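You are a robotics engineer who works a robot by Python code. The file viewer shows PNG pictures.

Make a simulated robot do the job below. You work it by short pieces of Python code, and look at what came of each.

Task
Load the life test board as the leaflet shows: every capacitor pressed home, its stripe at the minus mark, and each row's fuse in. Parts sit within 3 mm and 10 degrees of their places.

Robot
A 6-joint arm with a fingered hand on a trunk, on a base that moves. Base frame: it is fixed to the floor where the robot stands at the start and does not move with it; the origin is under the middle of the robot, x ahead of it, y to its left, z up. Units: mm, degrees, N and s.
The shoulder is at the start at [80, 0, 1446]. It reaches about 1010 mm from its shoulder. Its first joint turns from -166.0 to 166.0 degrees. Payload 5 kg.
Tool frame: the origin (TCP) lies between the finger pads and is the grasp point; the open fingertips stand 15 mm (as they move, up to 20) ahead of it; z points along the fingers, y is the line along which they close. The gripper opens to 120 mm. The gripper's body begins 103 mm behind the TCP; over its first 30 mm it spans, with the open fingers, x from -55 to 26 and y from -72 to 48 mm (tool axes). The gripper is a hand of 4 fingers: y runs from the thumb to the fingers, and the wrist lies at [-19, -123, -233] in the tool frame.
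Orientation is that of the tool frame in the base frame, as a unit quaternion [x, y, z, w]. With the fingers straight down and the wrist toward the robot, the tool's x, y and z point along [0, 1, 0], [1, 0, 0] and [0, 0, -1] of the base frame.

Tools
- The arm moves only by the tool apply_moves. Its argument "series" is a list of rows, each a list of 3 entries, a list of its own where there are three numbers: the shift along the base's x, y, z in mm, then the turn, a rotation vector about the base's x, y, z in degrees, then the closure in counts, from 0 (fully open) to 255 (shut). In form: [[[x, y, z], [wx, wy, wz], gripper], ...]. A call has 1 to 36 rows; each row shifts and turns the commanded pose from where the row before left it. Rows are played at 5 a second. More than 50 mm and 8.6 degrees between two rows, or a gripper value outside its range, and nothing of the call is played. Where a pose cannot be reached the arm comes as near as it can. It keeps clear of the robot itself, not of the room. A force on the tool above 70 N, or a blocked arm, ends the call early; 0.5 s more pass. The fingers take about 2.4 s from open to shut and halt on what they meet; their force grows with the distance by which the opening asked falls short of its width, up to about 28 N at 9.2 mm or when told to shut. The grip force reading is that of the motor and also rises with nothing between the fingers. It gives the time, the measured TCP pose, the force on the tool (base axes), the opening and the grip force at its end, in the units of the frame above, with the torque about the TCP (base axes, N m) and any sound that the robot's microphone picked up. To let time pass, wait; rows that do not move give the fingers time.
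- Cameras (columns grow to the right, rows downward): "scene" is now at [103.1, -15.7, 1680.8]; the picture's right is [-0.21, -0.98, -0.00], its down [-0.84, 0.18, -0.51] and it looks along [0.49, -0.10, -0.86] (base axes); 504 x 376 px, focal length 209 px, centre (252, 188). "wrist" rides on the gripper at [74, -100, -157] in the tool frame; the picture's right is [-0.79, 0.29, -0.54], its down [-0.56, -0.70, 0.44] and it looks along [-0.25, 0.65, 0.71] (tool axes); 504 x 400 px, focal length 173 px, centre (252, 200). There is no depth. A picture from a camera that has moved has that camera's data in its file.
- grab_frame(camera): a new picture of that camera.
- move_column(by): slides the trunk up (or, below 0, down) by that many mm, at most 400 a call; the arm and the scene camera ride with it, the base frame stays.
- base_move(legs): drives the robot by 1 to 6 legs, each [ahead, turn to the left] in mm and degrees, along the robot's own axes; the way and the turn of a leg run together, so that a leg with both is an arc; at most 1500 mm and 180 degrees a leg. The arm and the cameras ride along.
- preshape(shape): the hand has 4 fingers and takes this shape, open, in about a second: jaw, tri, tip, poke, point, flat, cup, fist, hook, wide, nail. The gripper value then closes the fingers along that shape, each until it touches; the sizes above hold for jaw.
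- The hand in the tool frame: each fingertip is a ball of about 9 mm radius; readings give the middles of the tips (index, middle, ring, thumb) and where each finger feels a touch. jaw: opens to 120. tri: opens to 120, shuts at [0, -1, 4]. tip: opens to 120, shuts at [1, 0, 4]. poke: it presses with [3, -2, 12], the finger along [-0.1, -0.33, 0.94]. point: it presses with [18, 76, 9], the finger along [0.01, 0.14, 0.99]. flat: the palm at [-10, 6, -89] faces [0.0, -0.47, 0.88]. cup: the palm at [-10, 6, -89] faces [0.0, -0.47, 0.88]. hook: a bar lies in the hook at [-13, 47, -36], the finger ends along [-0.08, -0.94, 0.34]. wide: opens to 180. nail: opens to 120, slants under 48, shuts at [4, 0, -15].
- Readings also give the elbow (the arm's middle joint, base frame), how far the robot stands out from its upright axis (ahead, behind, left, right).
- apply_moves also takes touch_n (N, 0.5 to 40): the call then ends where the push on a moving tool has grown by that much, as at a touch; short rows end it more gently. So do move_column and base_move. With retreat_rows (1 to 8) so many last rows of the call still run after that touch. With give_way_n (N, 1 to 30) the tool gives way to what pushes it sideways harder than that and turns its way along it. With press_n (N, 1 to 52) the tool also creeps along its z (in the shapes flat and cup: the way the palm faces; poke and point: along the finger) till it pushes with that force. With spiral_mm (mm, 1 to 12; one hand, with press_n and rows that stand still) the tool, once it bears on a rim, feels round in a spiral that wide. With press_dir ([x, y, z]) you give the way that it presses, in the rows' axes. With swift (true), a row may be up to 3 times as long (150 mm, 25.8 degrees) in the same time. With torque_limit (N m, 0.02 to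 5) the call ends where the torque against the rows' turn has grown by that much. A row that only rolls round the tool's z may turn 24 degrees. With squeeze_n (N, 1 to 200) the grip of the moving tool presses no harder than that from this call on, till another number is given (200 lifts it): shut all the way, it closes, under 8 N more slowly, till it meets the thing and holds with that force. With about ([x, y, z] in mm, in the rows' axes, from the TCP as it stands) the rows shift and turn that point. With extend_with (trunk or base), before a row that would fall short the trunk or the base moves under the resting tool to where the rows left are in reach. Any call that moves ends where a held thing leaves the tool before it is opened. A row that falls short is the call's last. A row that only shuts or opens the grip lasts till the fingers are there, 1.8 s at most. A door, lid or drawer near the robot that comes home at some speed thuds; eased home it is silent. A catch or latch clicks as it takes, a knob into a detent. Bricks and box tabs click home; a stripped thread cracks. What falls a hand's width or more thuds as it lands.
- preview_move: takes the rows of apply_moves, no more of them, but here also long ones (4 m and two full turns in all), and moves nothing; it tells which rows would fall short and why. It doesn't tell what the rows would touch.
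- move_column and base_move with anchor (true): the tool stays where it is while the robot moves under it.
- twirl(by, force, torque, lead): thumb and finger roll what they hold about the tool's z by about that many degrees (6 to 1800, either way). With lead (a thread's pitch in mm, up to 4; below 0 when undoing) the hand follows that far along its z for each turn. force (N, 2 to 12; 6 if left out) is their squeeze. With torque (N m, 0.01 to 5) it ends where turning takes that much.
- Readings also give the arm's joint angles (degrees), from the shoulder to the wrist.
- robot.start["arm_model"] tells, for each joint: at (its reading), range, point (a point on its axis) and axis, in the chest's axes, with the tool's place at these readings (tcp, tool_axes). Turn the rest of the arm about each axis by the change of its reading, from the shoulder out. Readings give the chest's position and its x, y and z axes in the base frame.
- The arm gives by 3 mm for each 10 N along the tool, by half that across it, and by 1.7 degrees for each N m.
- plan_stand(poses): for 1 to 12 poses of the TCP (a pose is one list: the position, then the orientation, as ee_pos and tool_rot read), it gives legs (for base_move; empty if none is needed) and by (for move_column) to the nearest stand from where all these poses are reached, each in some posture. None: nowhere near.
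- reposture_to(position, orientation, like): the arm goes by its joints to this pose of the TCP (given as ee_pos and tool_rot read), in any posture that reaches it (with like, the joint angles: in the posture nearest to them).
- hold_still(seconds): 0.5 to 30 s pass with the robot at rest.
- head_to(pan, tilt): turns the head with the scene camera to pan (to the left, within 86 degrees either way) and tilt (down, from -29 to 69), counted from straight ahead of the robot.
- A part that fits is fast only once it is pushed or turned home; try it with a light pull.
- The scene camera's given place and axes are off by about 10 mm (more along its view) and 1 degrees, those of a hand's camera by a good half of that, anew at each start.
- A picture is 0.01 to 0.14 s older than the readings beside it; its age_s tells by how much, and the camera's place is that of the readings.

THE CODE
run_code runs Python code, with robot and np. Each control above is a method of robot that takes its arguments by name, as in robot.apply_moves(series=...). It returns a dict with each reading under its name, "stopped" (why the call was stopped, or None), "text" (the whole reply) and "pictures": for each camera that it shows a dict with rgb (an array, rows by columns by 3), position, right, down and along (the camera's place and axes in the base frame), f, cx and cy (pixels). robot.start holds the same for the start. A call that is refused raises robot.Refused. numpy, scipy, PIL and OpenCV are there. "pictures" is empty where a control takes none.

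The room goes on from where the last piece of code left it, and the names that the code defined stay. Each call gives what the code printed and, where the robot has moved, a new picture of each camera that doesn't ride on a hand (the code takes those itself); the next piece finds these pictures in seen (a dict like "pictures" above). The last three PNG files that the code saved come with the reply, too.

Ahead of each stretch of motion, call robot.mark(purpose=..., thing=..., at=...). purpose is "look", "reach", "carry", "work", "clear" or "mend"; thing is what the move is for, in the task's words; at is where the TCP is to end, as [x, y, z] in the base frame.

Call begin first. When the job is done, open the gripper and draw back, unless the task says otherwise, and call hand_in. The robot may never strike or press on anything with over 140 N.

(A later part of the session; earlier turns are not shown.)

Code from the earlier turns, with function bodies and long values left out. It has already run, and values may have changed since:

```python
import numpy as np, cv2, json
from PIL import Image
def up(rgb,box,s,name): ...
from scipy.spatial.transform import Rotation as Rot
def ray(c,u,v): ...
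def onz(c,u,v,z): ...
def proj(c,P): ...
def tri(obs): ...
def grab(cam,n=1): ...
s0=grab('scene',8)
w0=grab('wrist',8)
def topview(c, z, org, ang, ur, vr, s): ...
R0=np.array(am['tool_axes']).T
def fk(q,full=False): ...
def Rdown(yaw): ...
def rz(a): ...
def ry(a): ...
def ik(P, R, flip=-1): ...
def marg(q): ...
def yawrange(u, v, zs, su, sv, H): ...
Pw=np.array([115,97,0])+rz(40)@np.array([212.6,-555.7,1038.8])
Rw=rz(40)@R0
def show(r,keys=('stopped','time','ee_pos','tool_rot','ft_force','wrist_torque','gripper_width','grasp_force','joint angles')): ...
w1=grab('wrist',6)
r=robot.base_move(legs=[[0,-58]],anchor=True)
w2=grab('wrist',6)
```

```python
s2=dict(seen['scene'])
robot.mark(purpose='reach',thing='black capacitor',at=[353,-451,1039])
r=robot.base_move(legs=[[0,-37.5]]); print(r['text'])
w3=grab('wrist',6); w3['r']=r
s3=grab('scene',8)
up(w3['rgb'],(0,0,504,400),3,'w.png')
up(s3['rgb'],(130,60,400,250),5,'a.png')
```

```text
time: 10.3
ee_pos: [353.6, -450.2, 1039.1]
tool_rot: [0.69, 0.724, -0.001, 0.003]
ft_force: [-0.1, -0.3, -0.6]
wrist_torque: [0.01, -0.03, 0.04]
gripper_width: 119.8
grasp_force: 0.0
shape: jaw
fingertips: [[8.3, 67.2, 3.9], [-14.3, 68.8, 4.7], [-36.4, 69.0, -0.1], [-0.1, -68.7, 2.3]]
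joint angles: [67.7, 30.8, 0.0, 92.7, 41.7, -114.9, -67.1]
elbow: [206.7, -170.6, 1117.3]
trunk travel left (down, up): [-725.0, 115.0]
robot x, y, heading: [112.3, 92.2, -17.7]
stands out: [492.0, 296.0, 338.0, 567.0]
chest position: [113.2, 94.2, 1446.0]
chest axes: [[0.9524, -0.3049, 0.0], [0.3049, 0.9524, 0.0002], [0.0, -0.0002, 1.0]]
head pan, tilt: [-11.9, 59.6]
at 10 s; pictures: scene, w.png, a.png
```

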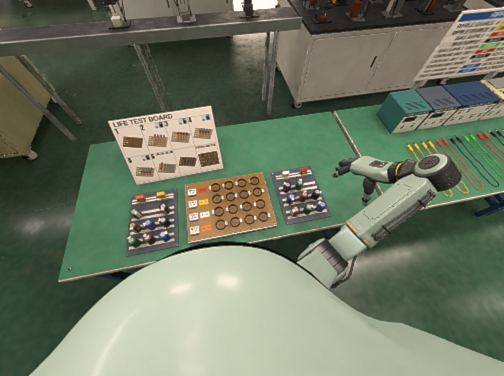

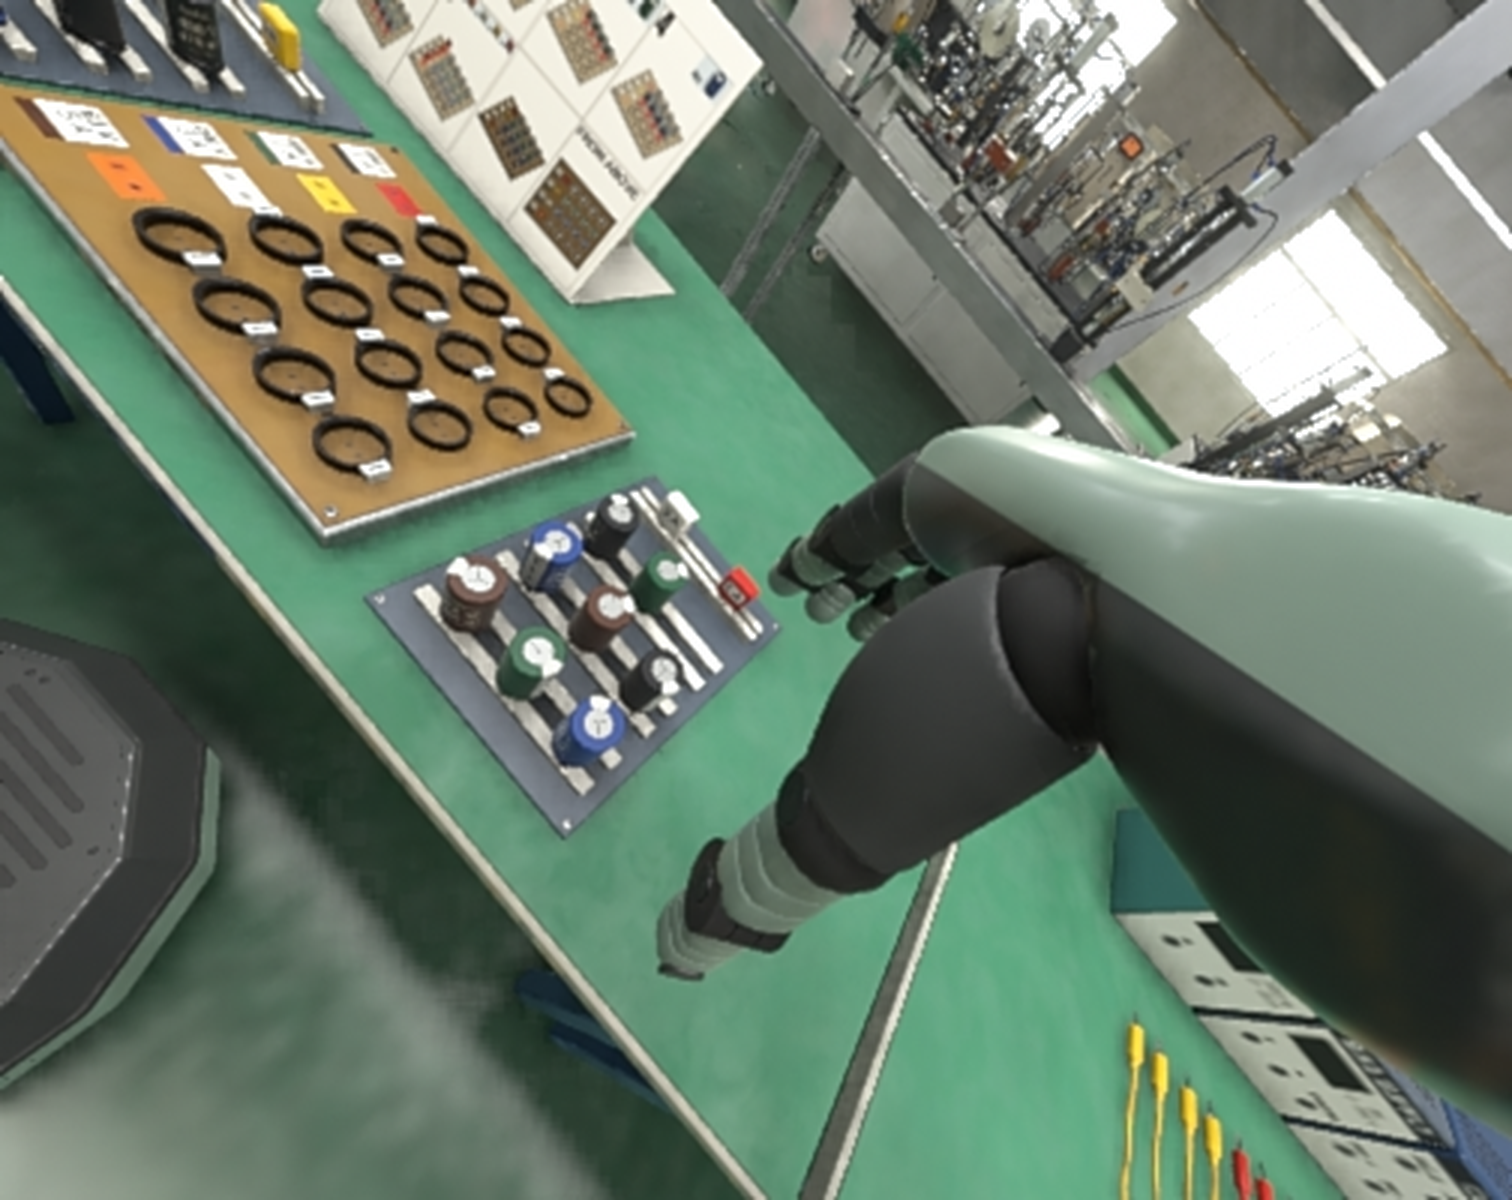

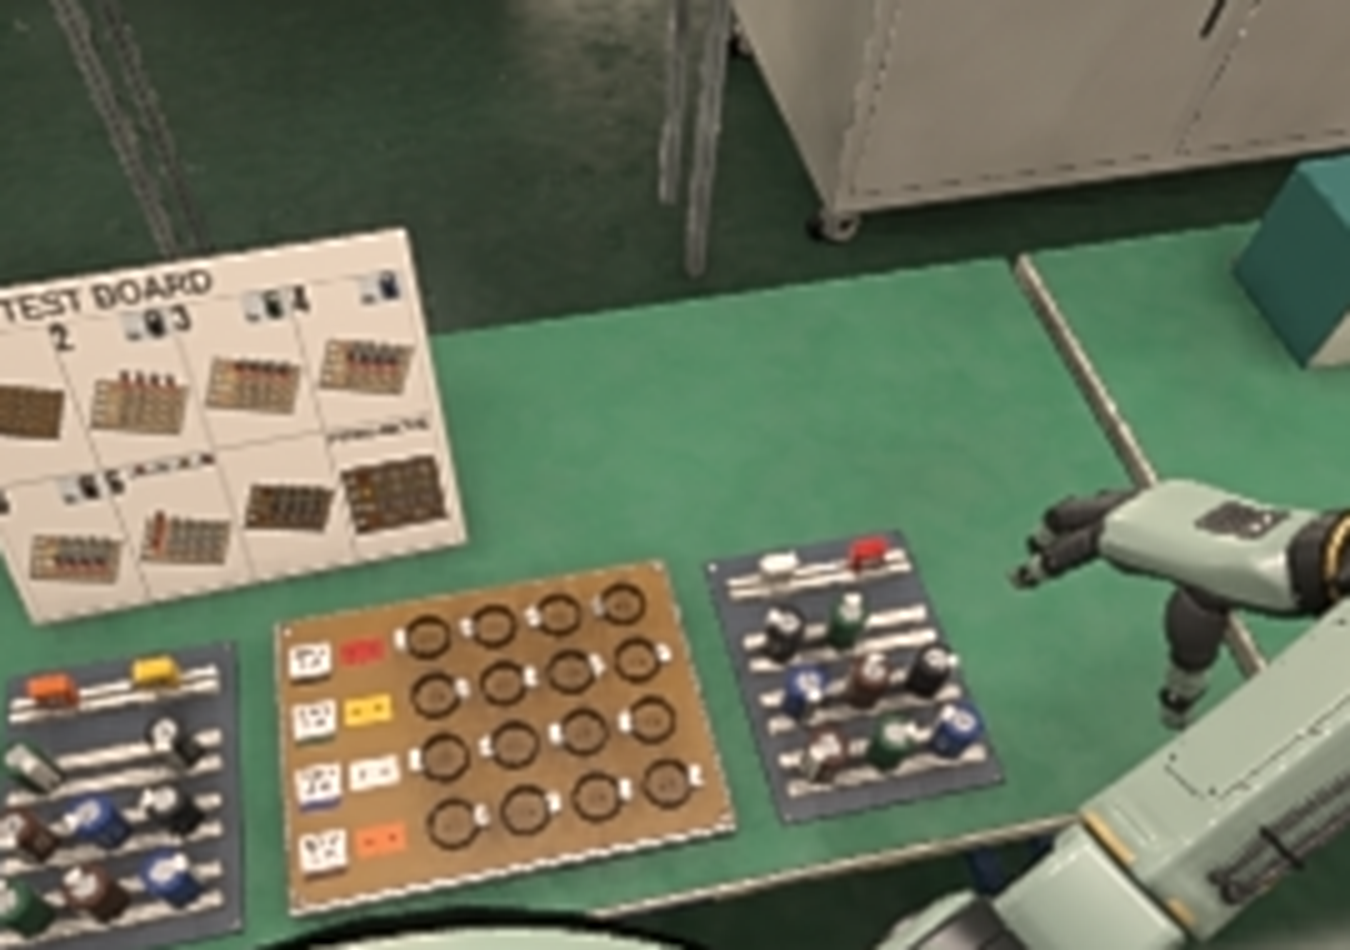

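```python
ANG=-18.0
EV=np.array([np.cos(np.radians(ANG)),np.sin(np.radians(ANG)),0]);EU=np.array([EV[1],-EV[0],0])
def B(u,v,z): return u*EU+v*EV+np.array([0,0,z])
def UV(P): P=np.asarray(P,float); return np.array([P@EU,P@EV,P[...,2]]).T
w0['r']=robot.start
def Cmat(c): 
    M=np.array([c['right'],c['down'],c['along']]).T; U,_,Vt=np.linalg.svd(M); return U@Vt
for c in (w0,w1,w2,w3):
    Rt=Rot.from_quat(c['r']['tool_rot']).as_matrix()
    print((Rt.T@(c['position']-np.array(c['r']['ee_pos']))).round(2),Rot.from_matrix(Rt.T@Cmat(c)).as_rotvec(degrees=True).round(3))
ims=[topview(c,810,(0,0),ANG,(-340,80),(455,775),1.8) for c in (w0,w1,w2,w3)]
Image.fromarray(np.vstack([np.hstack(ims[:2]),np.hstack(ims[2:])])).save('a.png')
```

```text
[  72.74  -98.53 -157.06] [-34.825  48.001 140.377]
[  73.45 -100.56 -156.28] [-34.799  48.06  140.501]
[  74.42  -99.35 -157.14] [-34.927  48.173 140.515]
[  73.7   -97.61 -156.69] [-34.886  48.252 140.565]
at 10 s; pictures: a.png
```

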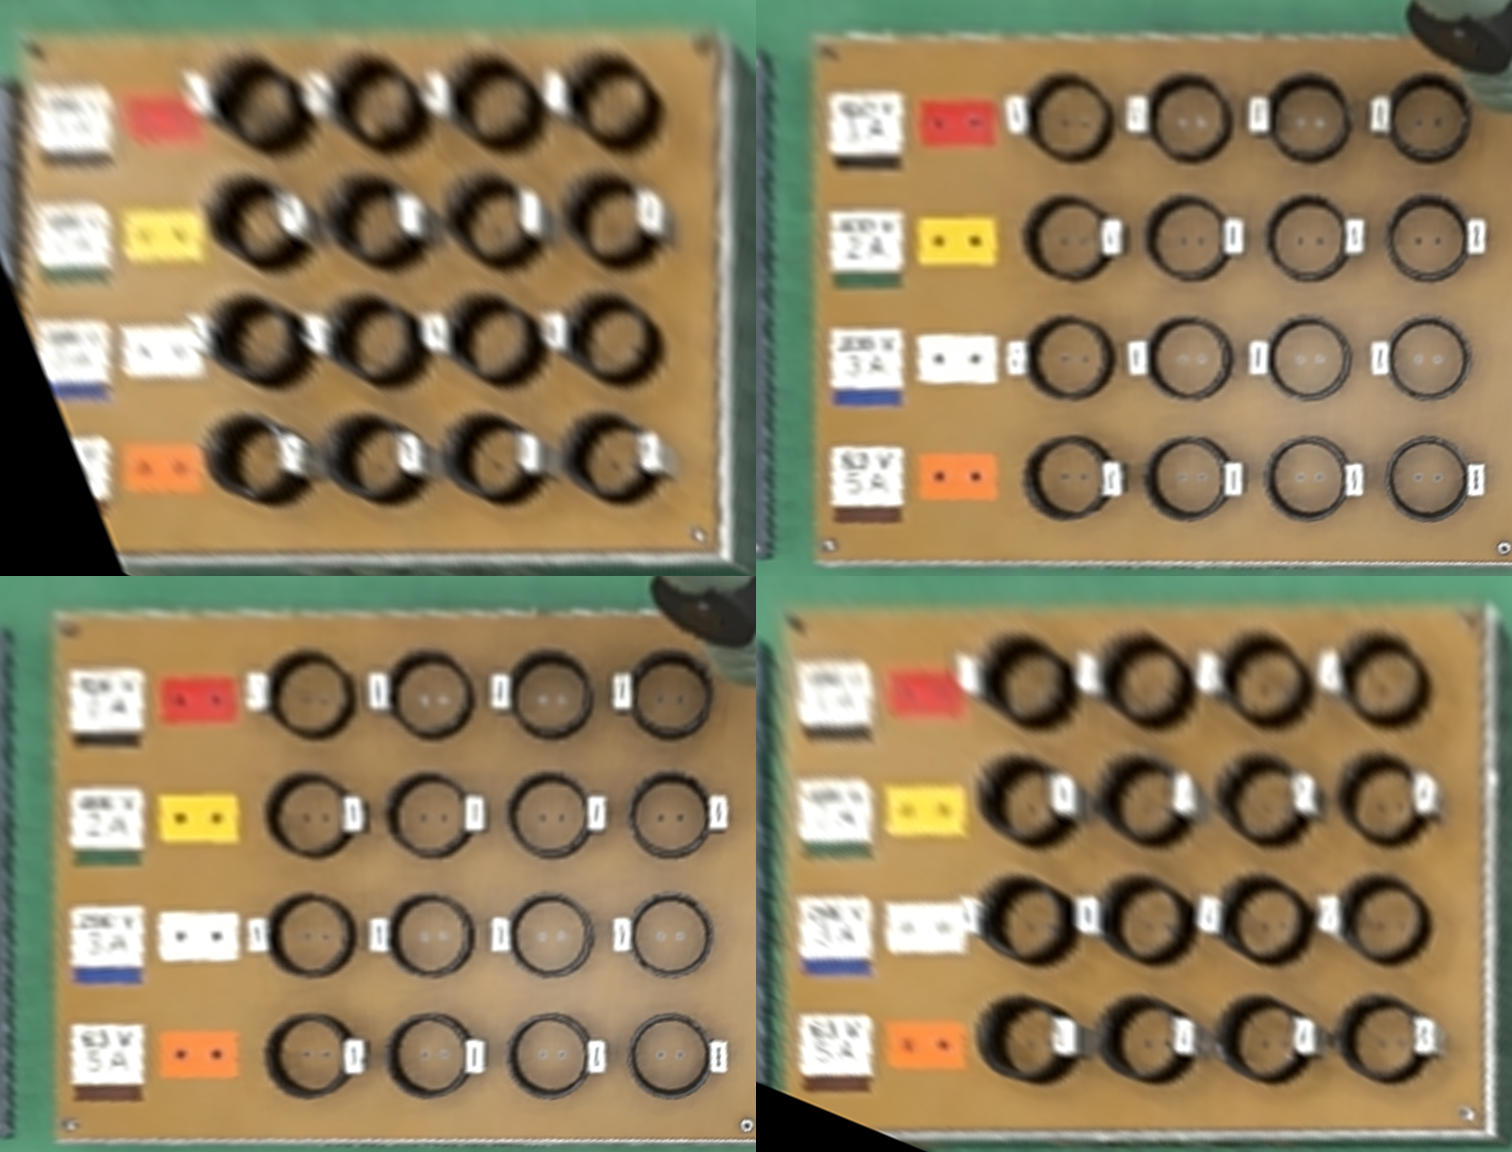

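```python
from scipy.optimize import least_squares
from scipy import ndimage as ndi
CAL=np.zeros(6)   # camera-frame shift (mm) and turn (deg)
def corr(c,cal=None,d=None):
    cal=CAL if cal is None else cal
    M=Cmat(c); pos=np.array(c['position'])+M@cal[:3]; M=M@Rot.from_rotvec(cal[3:],degrees=True).as_matrix()
    if d is None: d=c.get('d')
    if d is not None: pos=pos+d[:3]; M=Rot.from_rotvec(d[3:],degrees=True).as_matrix()@M
    return dict(rgb=c['rgb'],position=pos,right=M[:,0],down=M[:,1],along=M[:,2],f=c['f'],cx=c['cx'],cy=c['cy'])
def patch(c,uvz,h,s=4):
    g=(np.arange(int(2*h*s))+.5)/s-h
    U,V=np.meshgrid(uvz[0]+g,uvz[1]-g)
    P=U[...,None]*EU+V[...,None]*EV+np.array([0,0,uvz[2]])
    q=proj(c,P).astype(np.float32)
    return cv2.remap(c['rgb'].astype(np.float32),q[...,0]-.5,q[...,1]-.5,cv2.INTER_CUBIC,borderValue=(0,0,0)),U,V,q
def score(im,kind):
    R_,G_,B_=im[...,0],im[...,1],im[...,2]
    if kind in('minus','white'): return im.min(-1)
    if kind=='red': return R_-1.3*G_
    if kind=='yellow': return R_+G_-B_
    if kind=='orange': return R_-0.3*G_-0.5*B_
AREA=dict(minus=170,white=1050,red=1050,yellow=1050,orange=1050)
def detect(c,uvz,kind,h=None,tol=14):
    h=h or (26 if kind=='minus' else 40)
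    q0=proj(c,B(*uvz))
    if (B(*uvz)-c['position'])@c['along']<20 or not(4<q0[0]<500 and 4<q0[1]<396): return None
    im,U,V,q=patch(c,uvz,h,3); sc=score(im,kind)
    near=np.hypot(U-uvz[0],V-uvz[1])<tol+3
    hi=np.percentile(sc[near],97 if kind=='minus' else 85); lo=np.median(sc[np.hypot(U-uvz[0],V-uvz[1])>h*.7])
    if kind=='minus':
        if hi<190: return None
        th=hi*0.8
    else: th=(hi+lo)/2
    m=sc>th
    if kind=='minus': m=ndi.binary_closing(m,iterations=5)
    m=ndi.binary_fill_holes(m); lab,n=ndi.label(m); best=None
    for i in range(1,n+1):
        k=lab==i; a=k.sum()/9
        if not(0.55*AREA[kind]<a<1.35*AREA[kind]): continue
        if k[0].any() or k[-1].any() or k[:,0].any() or k[:,-1].any(): continue
        if q[k][:,0].min()<1.5 or q[k][:,0].max()>502.5 or q[k][:,1].min()<1.5 or q[k][:,1].max()>398.5: continue
        cu,cv_=U[k].mean(),V[k].mean(); d=np.hypot(cu-uvz[0],cv_-uvz[1])
        if d<tol and(best is None or d<best[0]): best=(d,cu,cv_,a)
    if best is None: return None
    return proj(c,B(best[1],best[2],uvz[2])),best[3]
# board model: origin = socket row1 col1; params u,v,z,angle,pitch u,pitch v,minus offset,minus height,fuse du, fuse dv
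BP=np.array([-172,705,808,0,66,66,27,7,-58,0.])
def bpt(bp,du,dv,dz):
    a=np.radians(bp[3]); return np.array([bp[0]+du*np.cos(a)-dv*np.sin(a),bp[1]+du*np.sin(a)+dv*np.cos(a),bp[2]+dz])
def lms(bp):
    L={}
    for i in range(4):
        for j in range(4): L[('m',i,j)]=(bpt(bp,j*bp[4]+(1 if i%2 else -1)*bp[6],-i*bp[5],bp[7]),'minus')
        L[('f',i)]=(bpt(bp,bp[8],-i*bp[5]+bp[9],0.3),['red','yellow','white','orange'][i])
    return L
def observe(c,tol=14):
    cc=corr(c);o={}
    for k,(p,kind) in lms(BP).items():
        d=detect(cc,p,kind,tol=tol)
        if d: o[k]=d[0]
    c['obs']=o; return len(o)
VIEWS=[w0,w1,w2,w3]
print([observe(c,16) for c in VIEWS])
def solve(views,sp=0.5,sr=0.08,verbose=True):
    global BP,CAL
    n=len(views)
    def res(x,split=False):
        bp=x[:10];cal=x[10:16];L=lms(bp);out=[]
        for i,c in enumerate(views):
            cc=corr(c,cal,x[16+6*i:22+6*i]); ks=list(c['obs'])
            if ks: out.append(((proj(cc,np.array([B(*L[k][0]) for k in ks]))-np.array([c['obs'][k] for k in ks]))/0.25).ravel())
            else: out.append(np.zeros(0))
        if split: return out
        out.append(cal/np.array([4,4,6,.6,.6,.6])); out.append((x[16:].reshape(-1,6)/np.array([sp]*3+[sr]*3)).ravel())
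        return np.concatenate(out)
    x0=np.concatenate([BP,CAL]+[c.get('d',np.zeros(6)) for c in views])
    s=least_squares(res,x0,loss='soft_l1',f_scale=2)
    BP=s.x[:10];CAL=s.x[10:16]
    for i,c in enumerate(views): c['d']=s.x[16+6*i:22+6*i]
    sd=np.sqrt(np.diag(np.linalg.inv(s.jac.T@s.jac)))
    if verbose:
        print('BP',BP.round(2),'\n  sd',sd[:10].round(2));print('CAL',CAL.round(2),'\n  sd',sd[10:16].round(2))
        for c,e in zip(views,res(s.x,True)): print(len(e)//2,(0.25*np.sqrt((e**2).mean())).round(2) if len(e) else '',c['d'].round(2))
np.set_printoptions(suppress=True,linewidth=160)
solve(VIEWS)
print([observe(c,6) for c in VIEWS]); solve(VIEWS)
ims=[topview(corr(c),BP[2],(0,0),ANG,(-340,80),(455,775),1.8) for c in (w0,w1,w2,w3)]
Image.fromarray(np.vstack([np.hstack(ims[:2]),np.hstack(ims[2:])])).save('a.png')
```

```text
[1, 20, 20, 0]
BP [-170.4   707.58  800.49    0.31   67.36   67.36   26.61   11.6   -67.12    0.02] 
  sd [4.97 5.74 7.13 0.35 0.59 0.62 0.25 1.36 1.05 0.29]
CAL [-0.14  0.98 -1.58  0.36 -0.27 -0.04] 
  sd [4.   3.77 5.65 0.28 0.23 0.28]
1 0.01 [-0.01  0.02  0.    0.    0.    0.01]
20 0.07 [-0.03  0.2   0.17  0.05  0.    0.03]
20 0.08 [ 0.04 -0.23 -0.18 -0.05 -0.01 -0.03]
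0  [0. 0. 0. 0. 0. 0.]
[2, 20, 20, 0]
BP [-170.42  707.98  800.04    0.28   67.42   67.42   26.65   11.54  -67.11   -0.01] 
  sd [4.95 5.69 6.96 0.35 0.56 0.59 0.24 1.3  1.02 0.29]
CAL [-0.13  0.92 -1.47  0.32 -0.25 -0.05] 
  sd [4.   3.76 5.64 0.26 0.22 0.27]
2 0.01 [-0.01  0.02 -0.01  0.    0.    0.01]
20 0.07 [-0.03  0.2   0.18  0.05  0.    0.03]
20 0.09 [ 0.05 -0.22 -0.17 -0.05 -0.01 -0.03]
0  [0. 0. 0. 0. 0. 0.]
at 10 s; pictures: a.png
```

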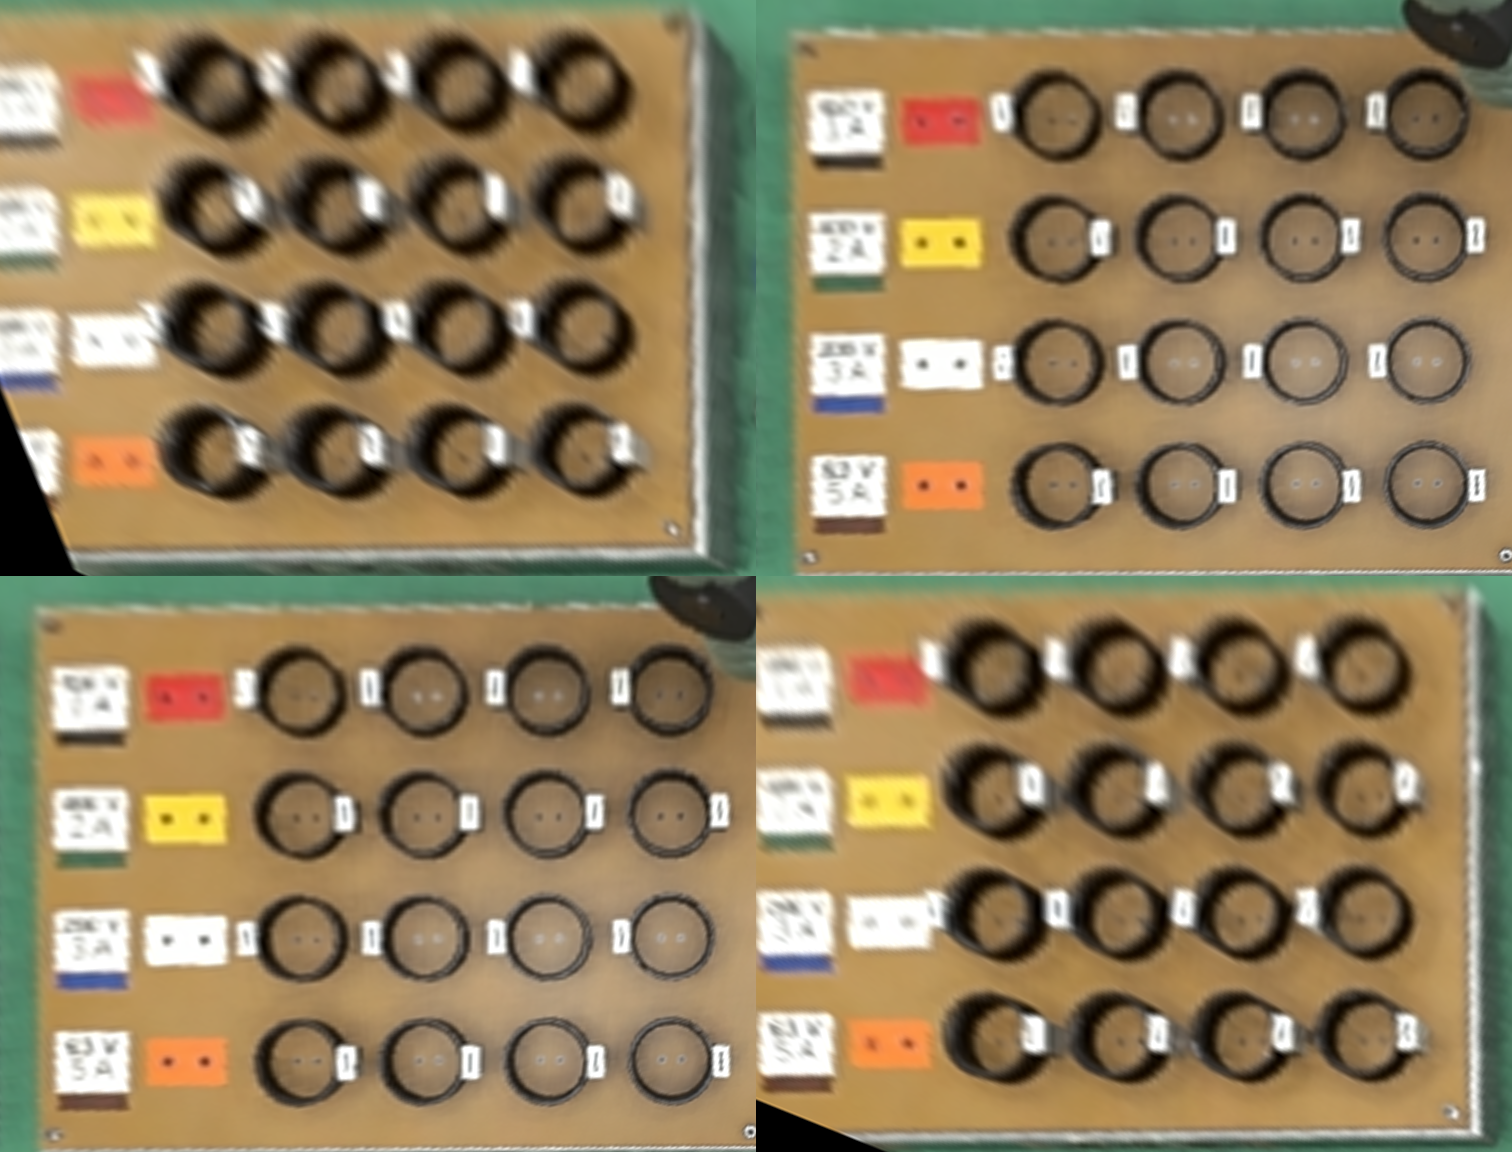

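```python
CAL=np.zeros(6)
for c in VIEWS: c['d']=np.zeros(6)
BP=np.array([-163,703,820,0.3,64,64,25.3,11,-64,0.])
VIEWS=[w1,w2]; print([observe(c,12) for c in VIEWS]); 
for z in (816,820,824):
    BP[2]=z; print(z,[observe(c,14) for c in (w0,w3)])
BP[2]=820
VIEWS=[w0,w1,w2,w3];print([observe(c,14) for c in VIEWS]);solve(VIEWS)
print([observe(c,6) for c in VIEWS]); solve(VIEWS)
ims=[topview(corr(c),BP[2],(0,0),ANG,(-340,80),(455,775),1.8) for c in (w0,w1,w2,w3)]
Image.fromarray(np.vstack([np.hstack(ims[:2]),np.hstack(ims[2:])])).save('a.png')
```

```text
[20, 20]
816 [8, 19]
820 [19, 19]
824 [19, 19]
[19, 20, 20, 19]
BP [-156.74  704.81  827.48   -0.67   62.16   62.09   24.54   10.97  -61.94    0.1 ] 
  sd [3.96 4.49 6.36 0.31 0.39 0.39 0.17 0.55 0.63 0.23]
CAL [ 3.27 -0.56  6.71 -0.16  0.07  0.75] 
  sd [3.89 3.41 5.28 0.19 0.17 0.23]
19 0.25 [ 0.17  0.09  0.16  0.   -0.06 -0.01]
20 0.08 [-0.02  0.26  0.06  0.04  0.    0.04]
20 0.09 [ 0.07 -0.15 -0.27 -0.06 -0.01 -0.03]
19 0.25 [-0.21 -0.19  0.04  0.02  0.06 -0.02]
[14, 20, 20, 19]
BP [-156.31  704.49  827.91   -0.72   62.11   62.04   24.55   10.89  -61.84    0.08] 
  sd [3.99 4.59 6.39 0.32 0.41 0.41 0.18 0.56 0.65 0.23]
CAL [ 3.14 -0.53  6.38 -0.18  0.08  0.77] 
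  sd [3.89 3.42 5.27 0.19 0.17 0.23]
14 0.26 [ 0.17  0.07  0.18  0.01 -0.07 -0.01]
20 0.08 [-0.03  0.26  0.06  0.04 -0.    0.04]
20 0.1 [ 0.08 -0.15 -0.29 -0.06 -0.01 -0.02]
19 0.25 [-0.22 -0.18  0.04  0.02  0.06 -0.02]
at 10 s; pictures: a.png
```

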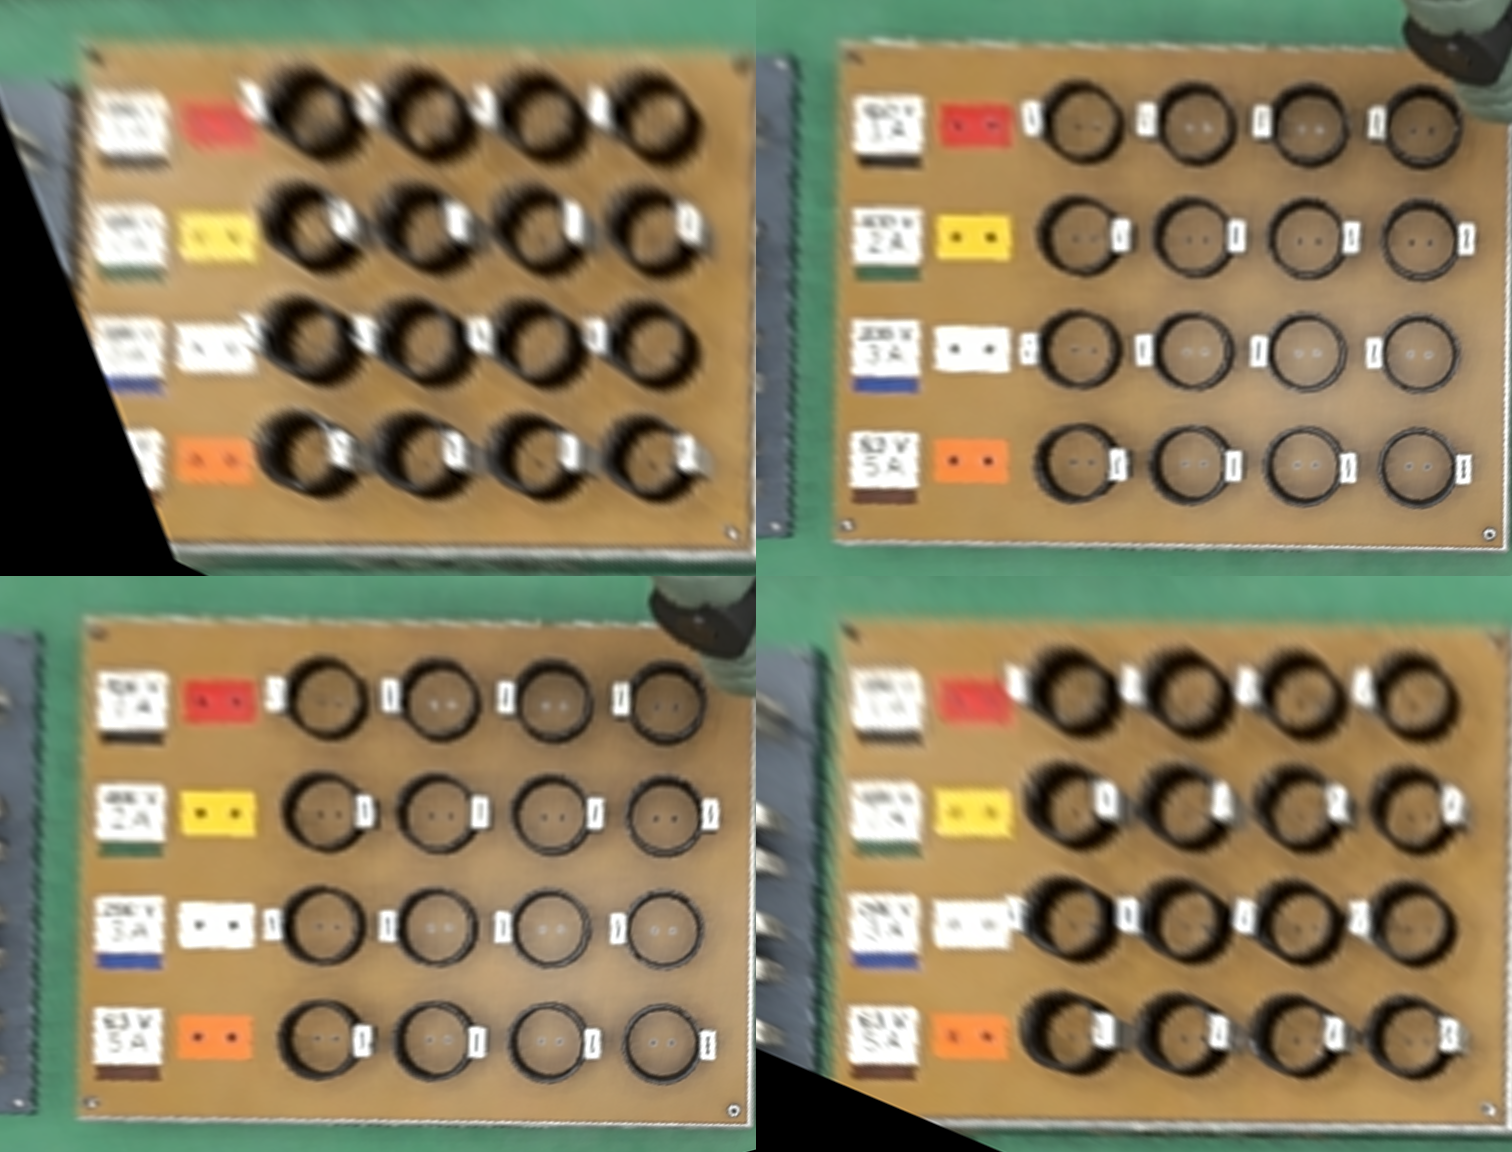

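```python
up(w3['rgb'],(115,150,270,285),9,'a.png')
up(w1['rgb'],(90,55,225,160),10,'b.png')
up(w0['rgb'],(115,100,250,205),10,'c.png')
```

```text
at 10 s; pictures: a.png, b.png, c.png
```

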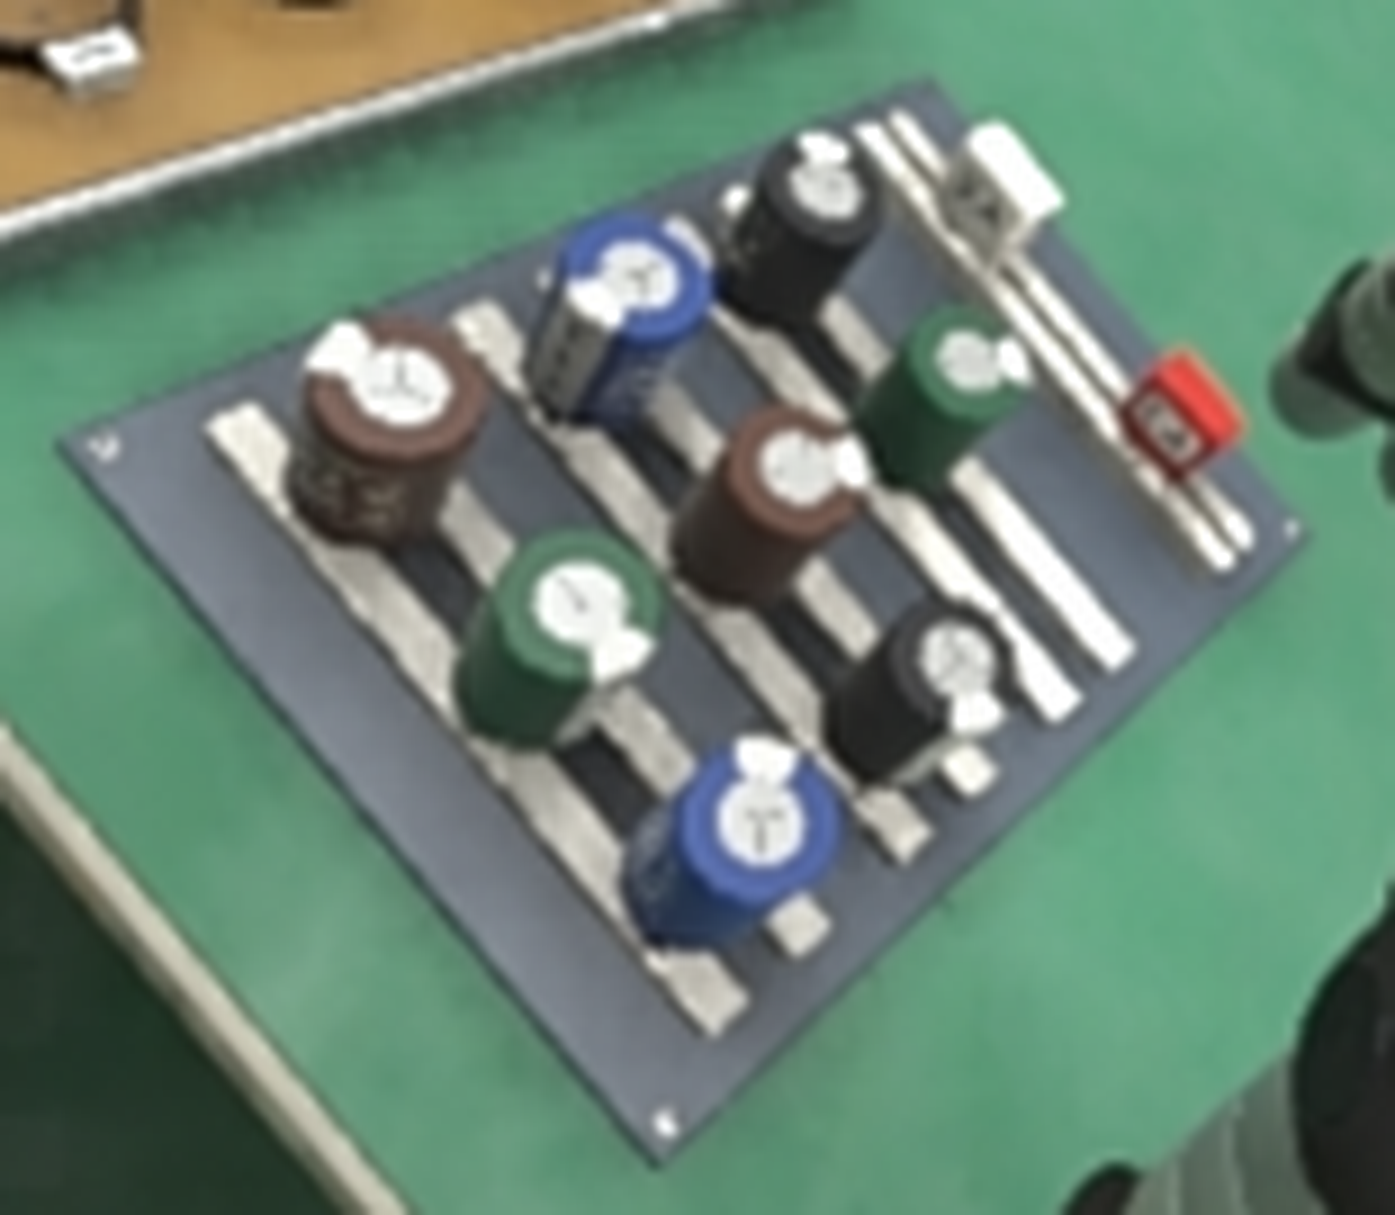

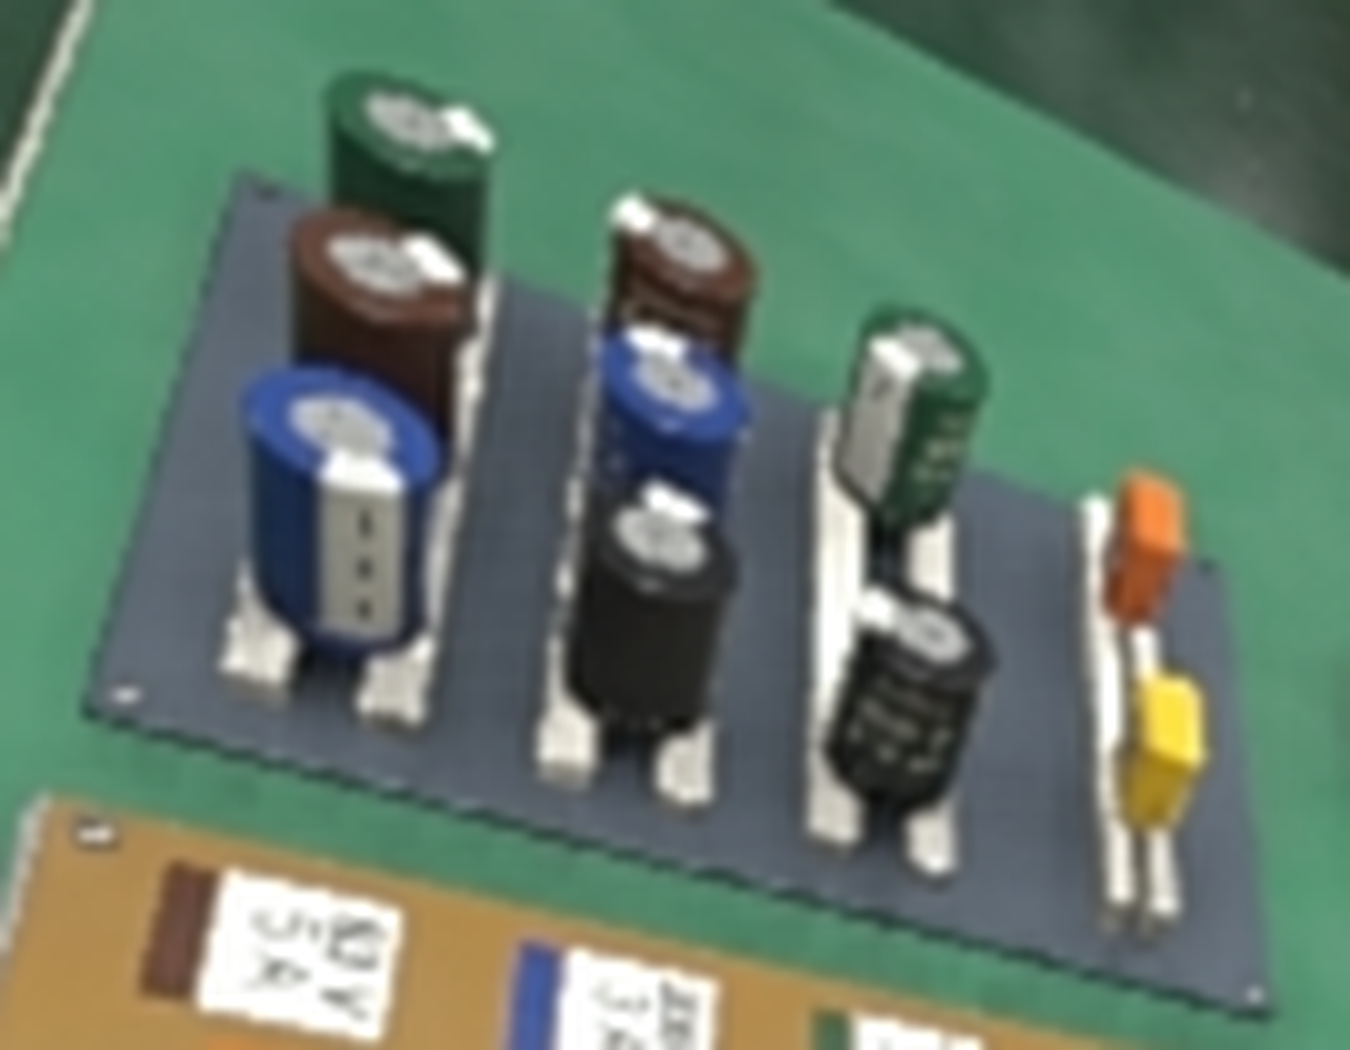

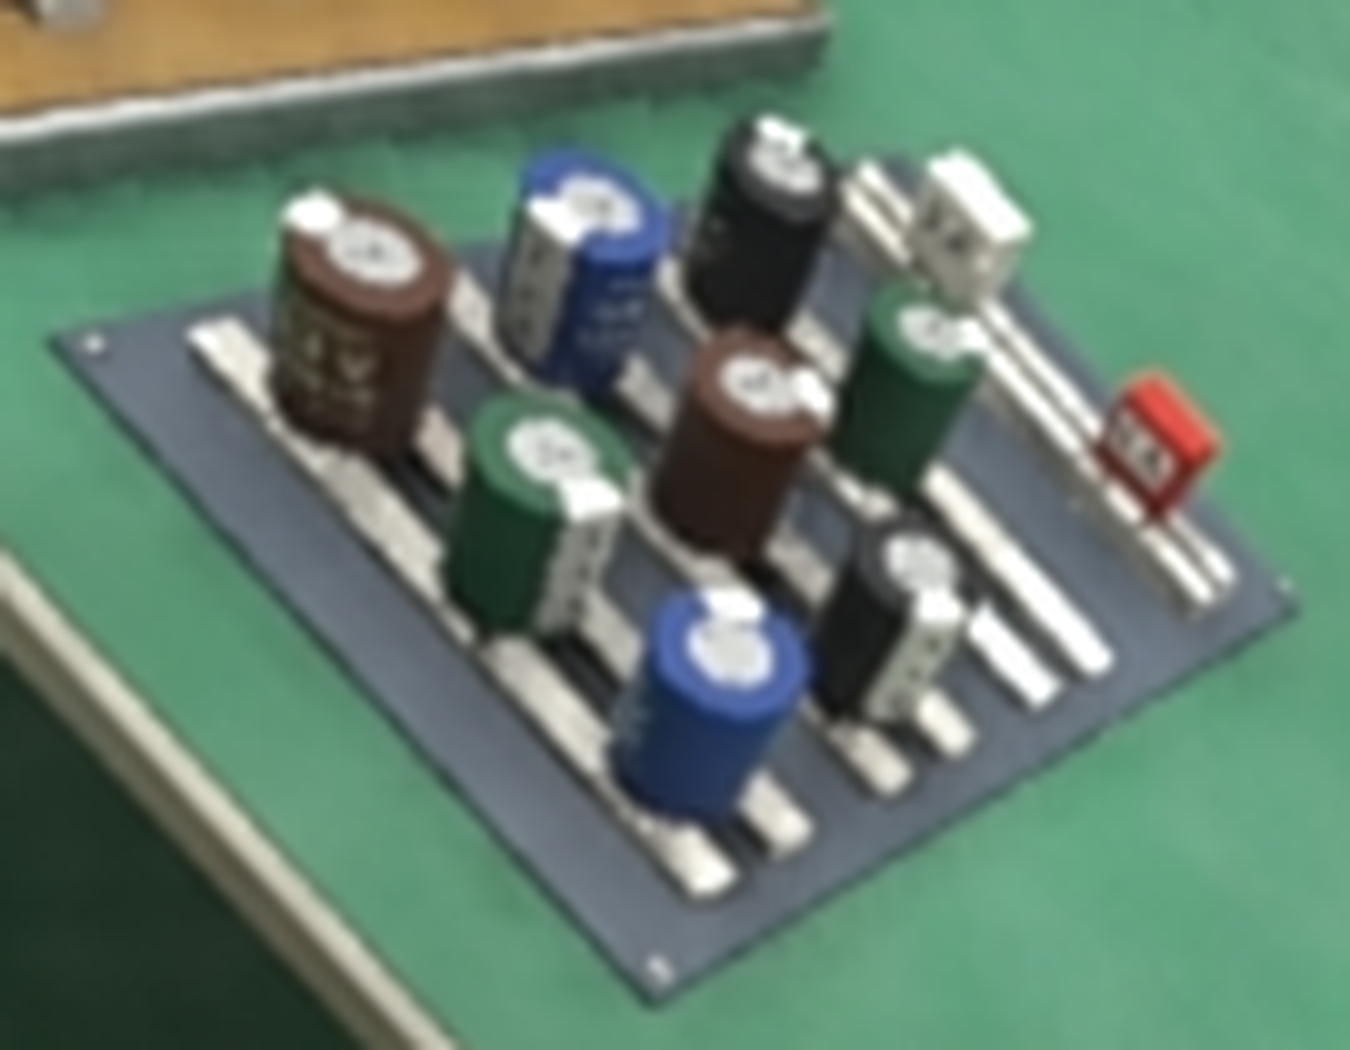

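```python
c0,c1,c3=corr(w0),corr(w1),corr(w3)
RT=dict(Rbr1=((402,385),(373,249)),Rgr1=((580,602),(550,449)),Rbl1=((762,822),(730,650)),Rbl2=((638,277),(598,203)),Rbr2=((802,467),(760,384)),Rk2=((957,660),(918,563)),Rk3=((826,185),(785,166)),Rgr3=((970,360),(932,326)),scrA=((104,447),(92,344)),scrB=((665,1124),(657,967)),scrC=((1291,527),(1285,586)),red=((1203,390),(1178,410)),white=((1013,168),(985,195)))
for k,(a,b) in RT.items():
    P,e=tri([(c3,115+a[0]/9,150+a[1]/9),(c0,115+b[0]/10,100+b[1]/10)]); print(k,UV(P).round(1),e)
im1=topview(c3,868,(0,0),ANG,(100,320),(460,740),4)
im2=topview(c1,868,(0,0),ANG,(-550,-330),(460,740),4)
Image.fromarray(np.hstack([im2,im1])).save('a.png')
```

```text
Rbr1 [165.4 506.9 869.4] [array([0., 0.]), array([-0., -0.])]
Rgr1 [224.6 505.9 869.1] [array([-0.,  0.]), array([0., 0.])]
Rbl1 [285.  505.1 869. ] [array([-0.,  0.]), array([ 0., -0.])]
Rbl2 [166.3 567.9 869.5] [array([ 0., -0.]), array([-0., -0.])]
Rbr2 [225.8 568.5 868.7] [array([-0.2,  0. ]), array([ 0.2, -0. ])]
Rk2 [285.3 566.8 868.8] [array([-0.1,  0. ]), array([ 0.1, -0. ])]
Rk3 [164.3 634.  865.3] [array([ 0., -0.]), array([-0.,  0.])]
Rgr3 [226.6 628.8 870.5] [array([ 0.1, -0. ]), array([-0.1,  0. ])]
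scrA [126.9 472.1 810.6] [array([-0.1, -0. ]), array([0., 0.])]
scrB [322.5 469.7 810. ] [array([ 0., -0.]), array([-0.,  0.])]
scrC [324.6 736.2 814.6] [array([ 0.3, -0.1]), array([-0.3,  0.1])]
red [271.  703.4 856.6] [array([ 0.2, -0. ]), array([-0.2,  0. ])]
white [181.5 704.1 855.5] [array([ 0.3, -0.1]), array([-0.3,  0.1])]
at 10 s; pictures: a.png
```

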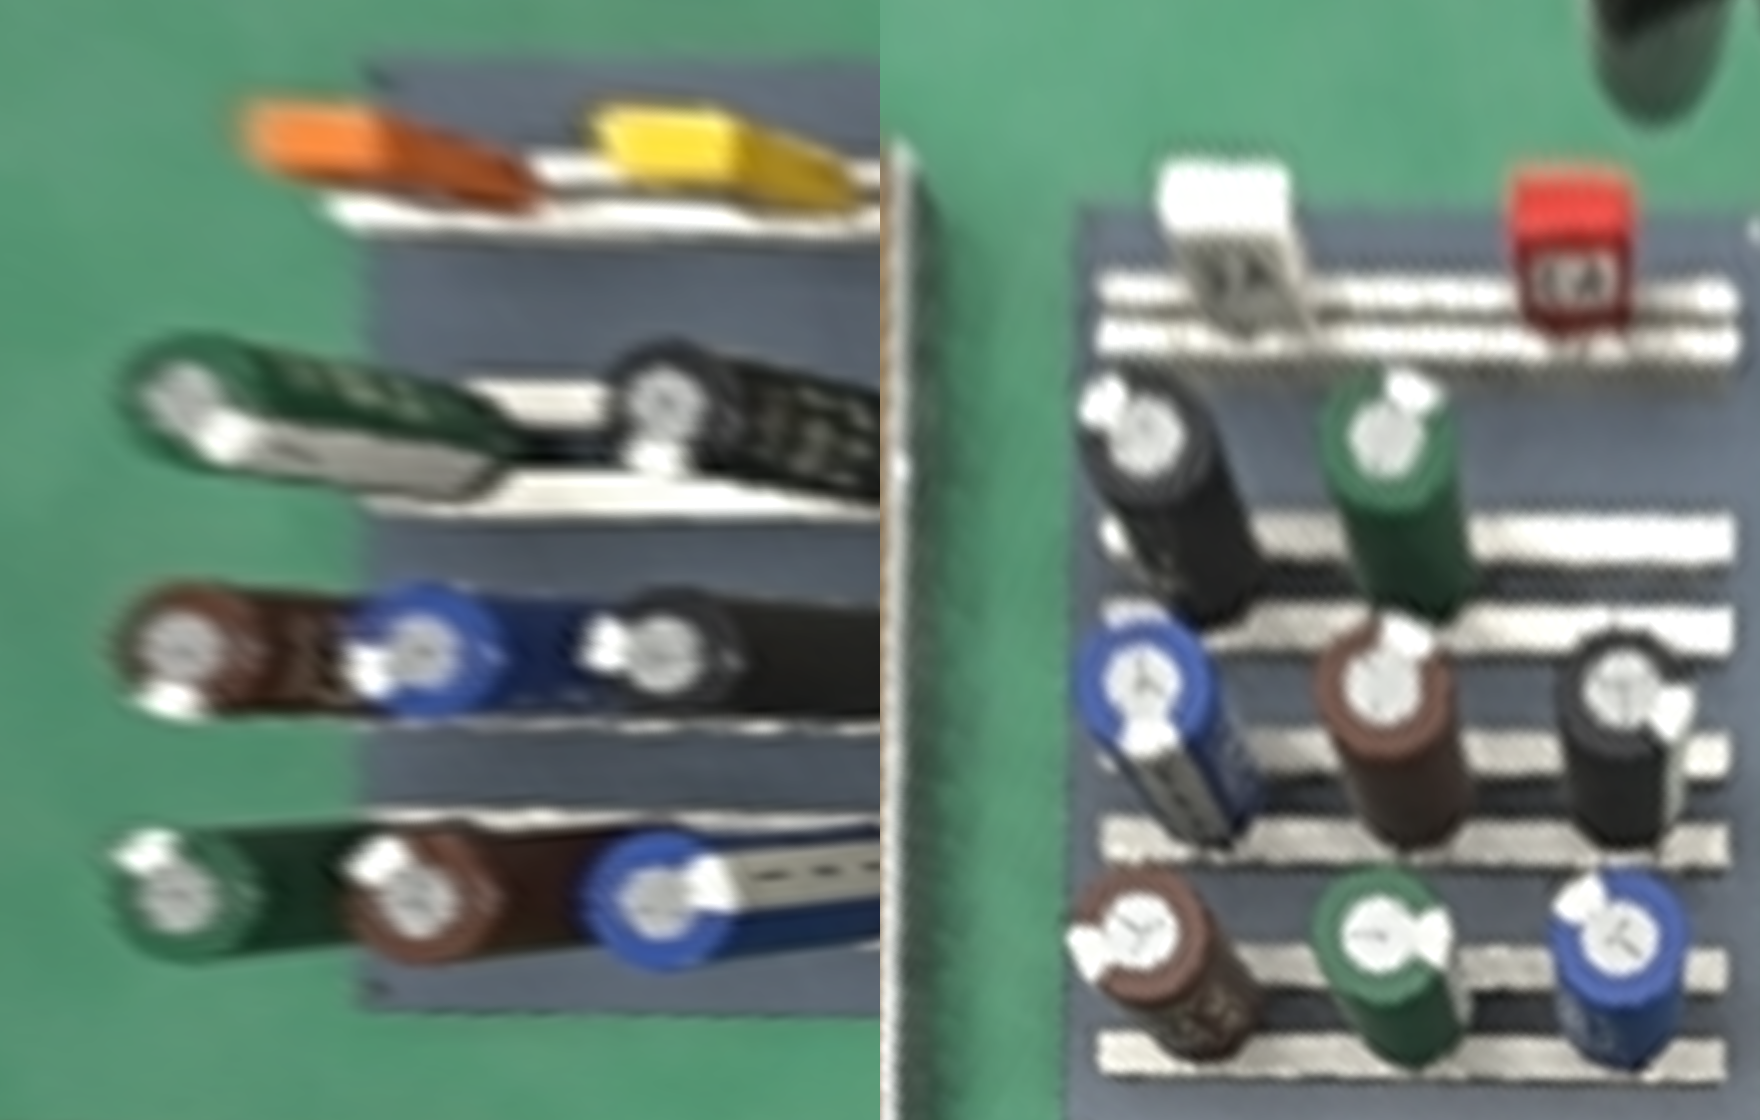

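```python
robot.mark(purpose='reach',thing='black capacitor',at=B(165,631,860).round().tolist())
r=robot.preshape(shape='tri'); print(r['text'])
w4=grab('wrist',4); w4['r']=r; s4=grab('scene',4)
up(w4['rgb'],(150,100,450,400),4,'w.png'); up(s4['rgb'],(310,130,430,230),9,'a.png')
```

```text
time: 11.2
ee_pos: [353.5, -450.1, 1039.1]
tool_rot: [0.69, 0.724, -0.001, 0.003]
ft_force: [-0.7, 1.3, -0.7]
wrist_torque: [0.04, -0.01, 0.01]
gripper_width: 118.6
grasp_force: 0.1
shape: tri
fingertips: [[11.1, 68.2, 4.4], [-11.2, 69.4, 5.1], [-33.5, -8.2, -63.0], [0.0, -70.0, 1.8]]
joint angles: [67.6, 30.8, 0.0, 92.8, 41.7, -114.9, -67.1]
elbow: [206.7, -170.6, 1117.3]
trunk travel left (down, up): [-725.0, 115.0]
robot x, y, heading: [112.3, 92.2, -17.6]
stands out: [491.0, 296.0, 338.0, 567.0]
chest position: [113.1, 94.3, 1446.0]
chest axes: [[0.9524, -0.3048, 0.0], [0.3048, 0.9524, 0.0002], [-0.0001, -0.0002, 1.0]]
head pan, tilt: [-11.9, 59.6]
at 11 s; pictures: scene, w.png, a.png
```

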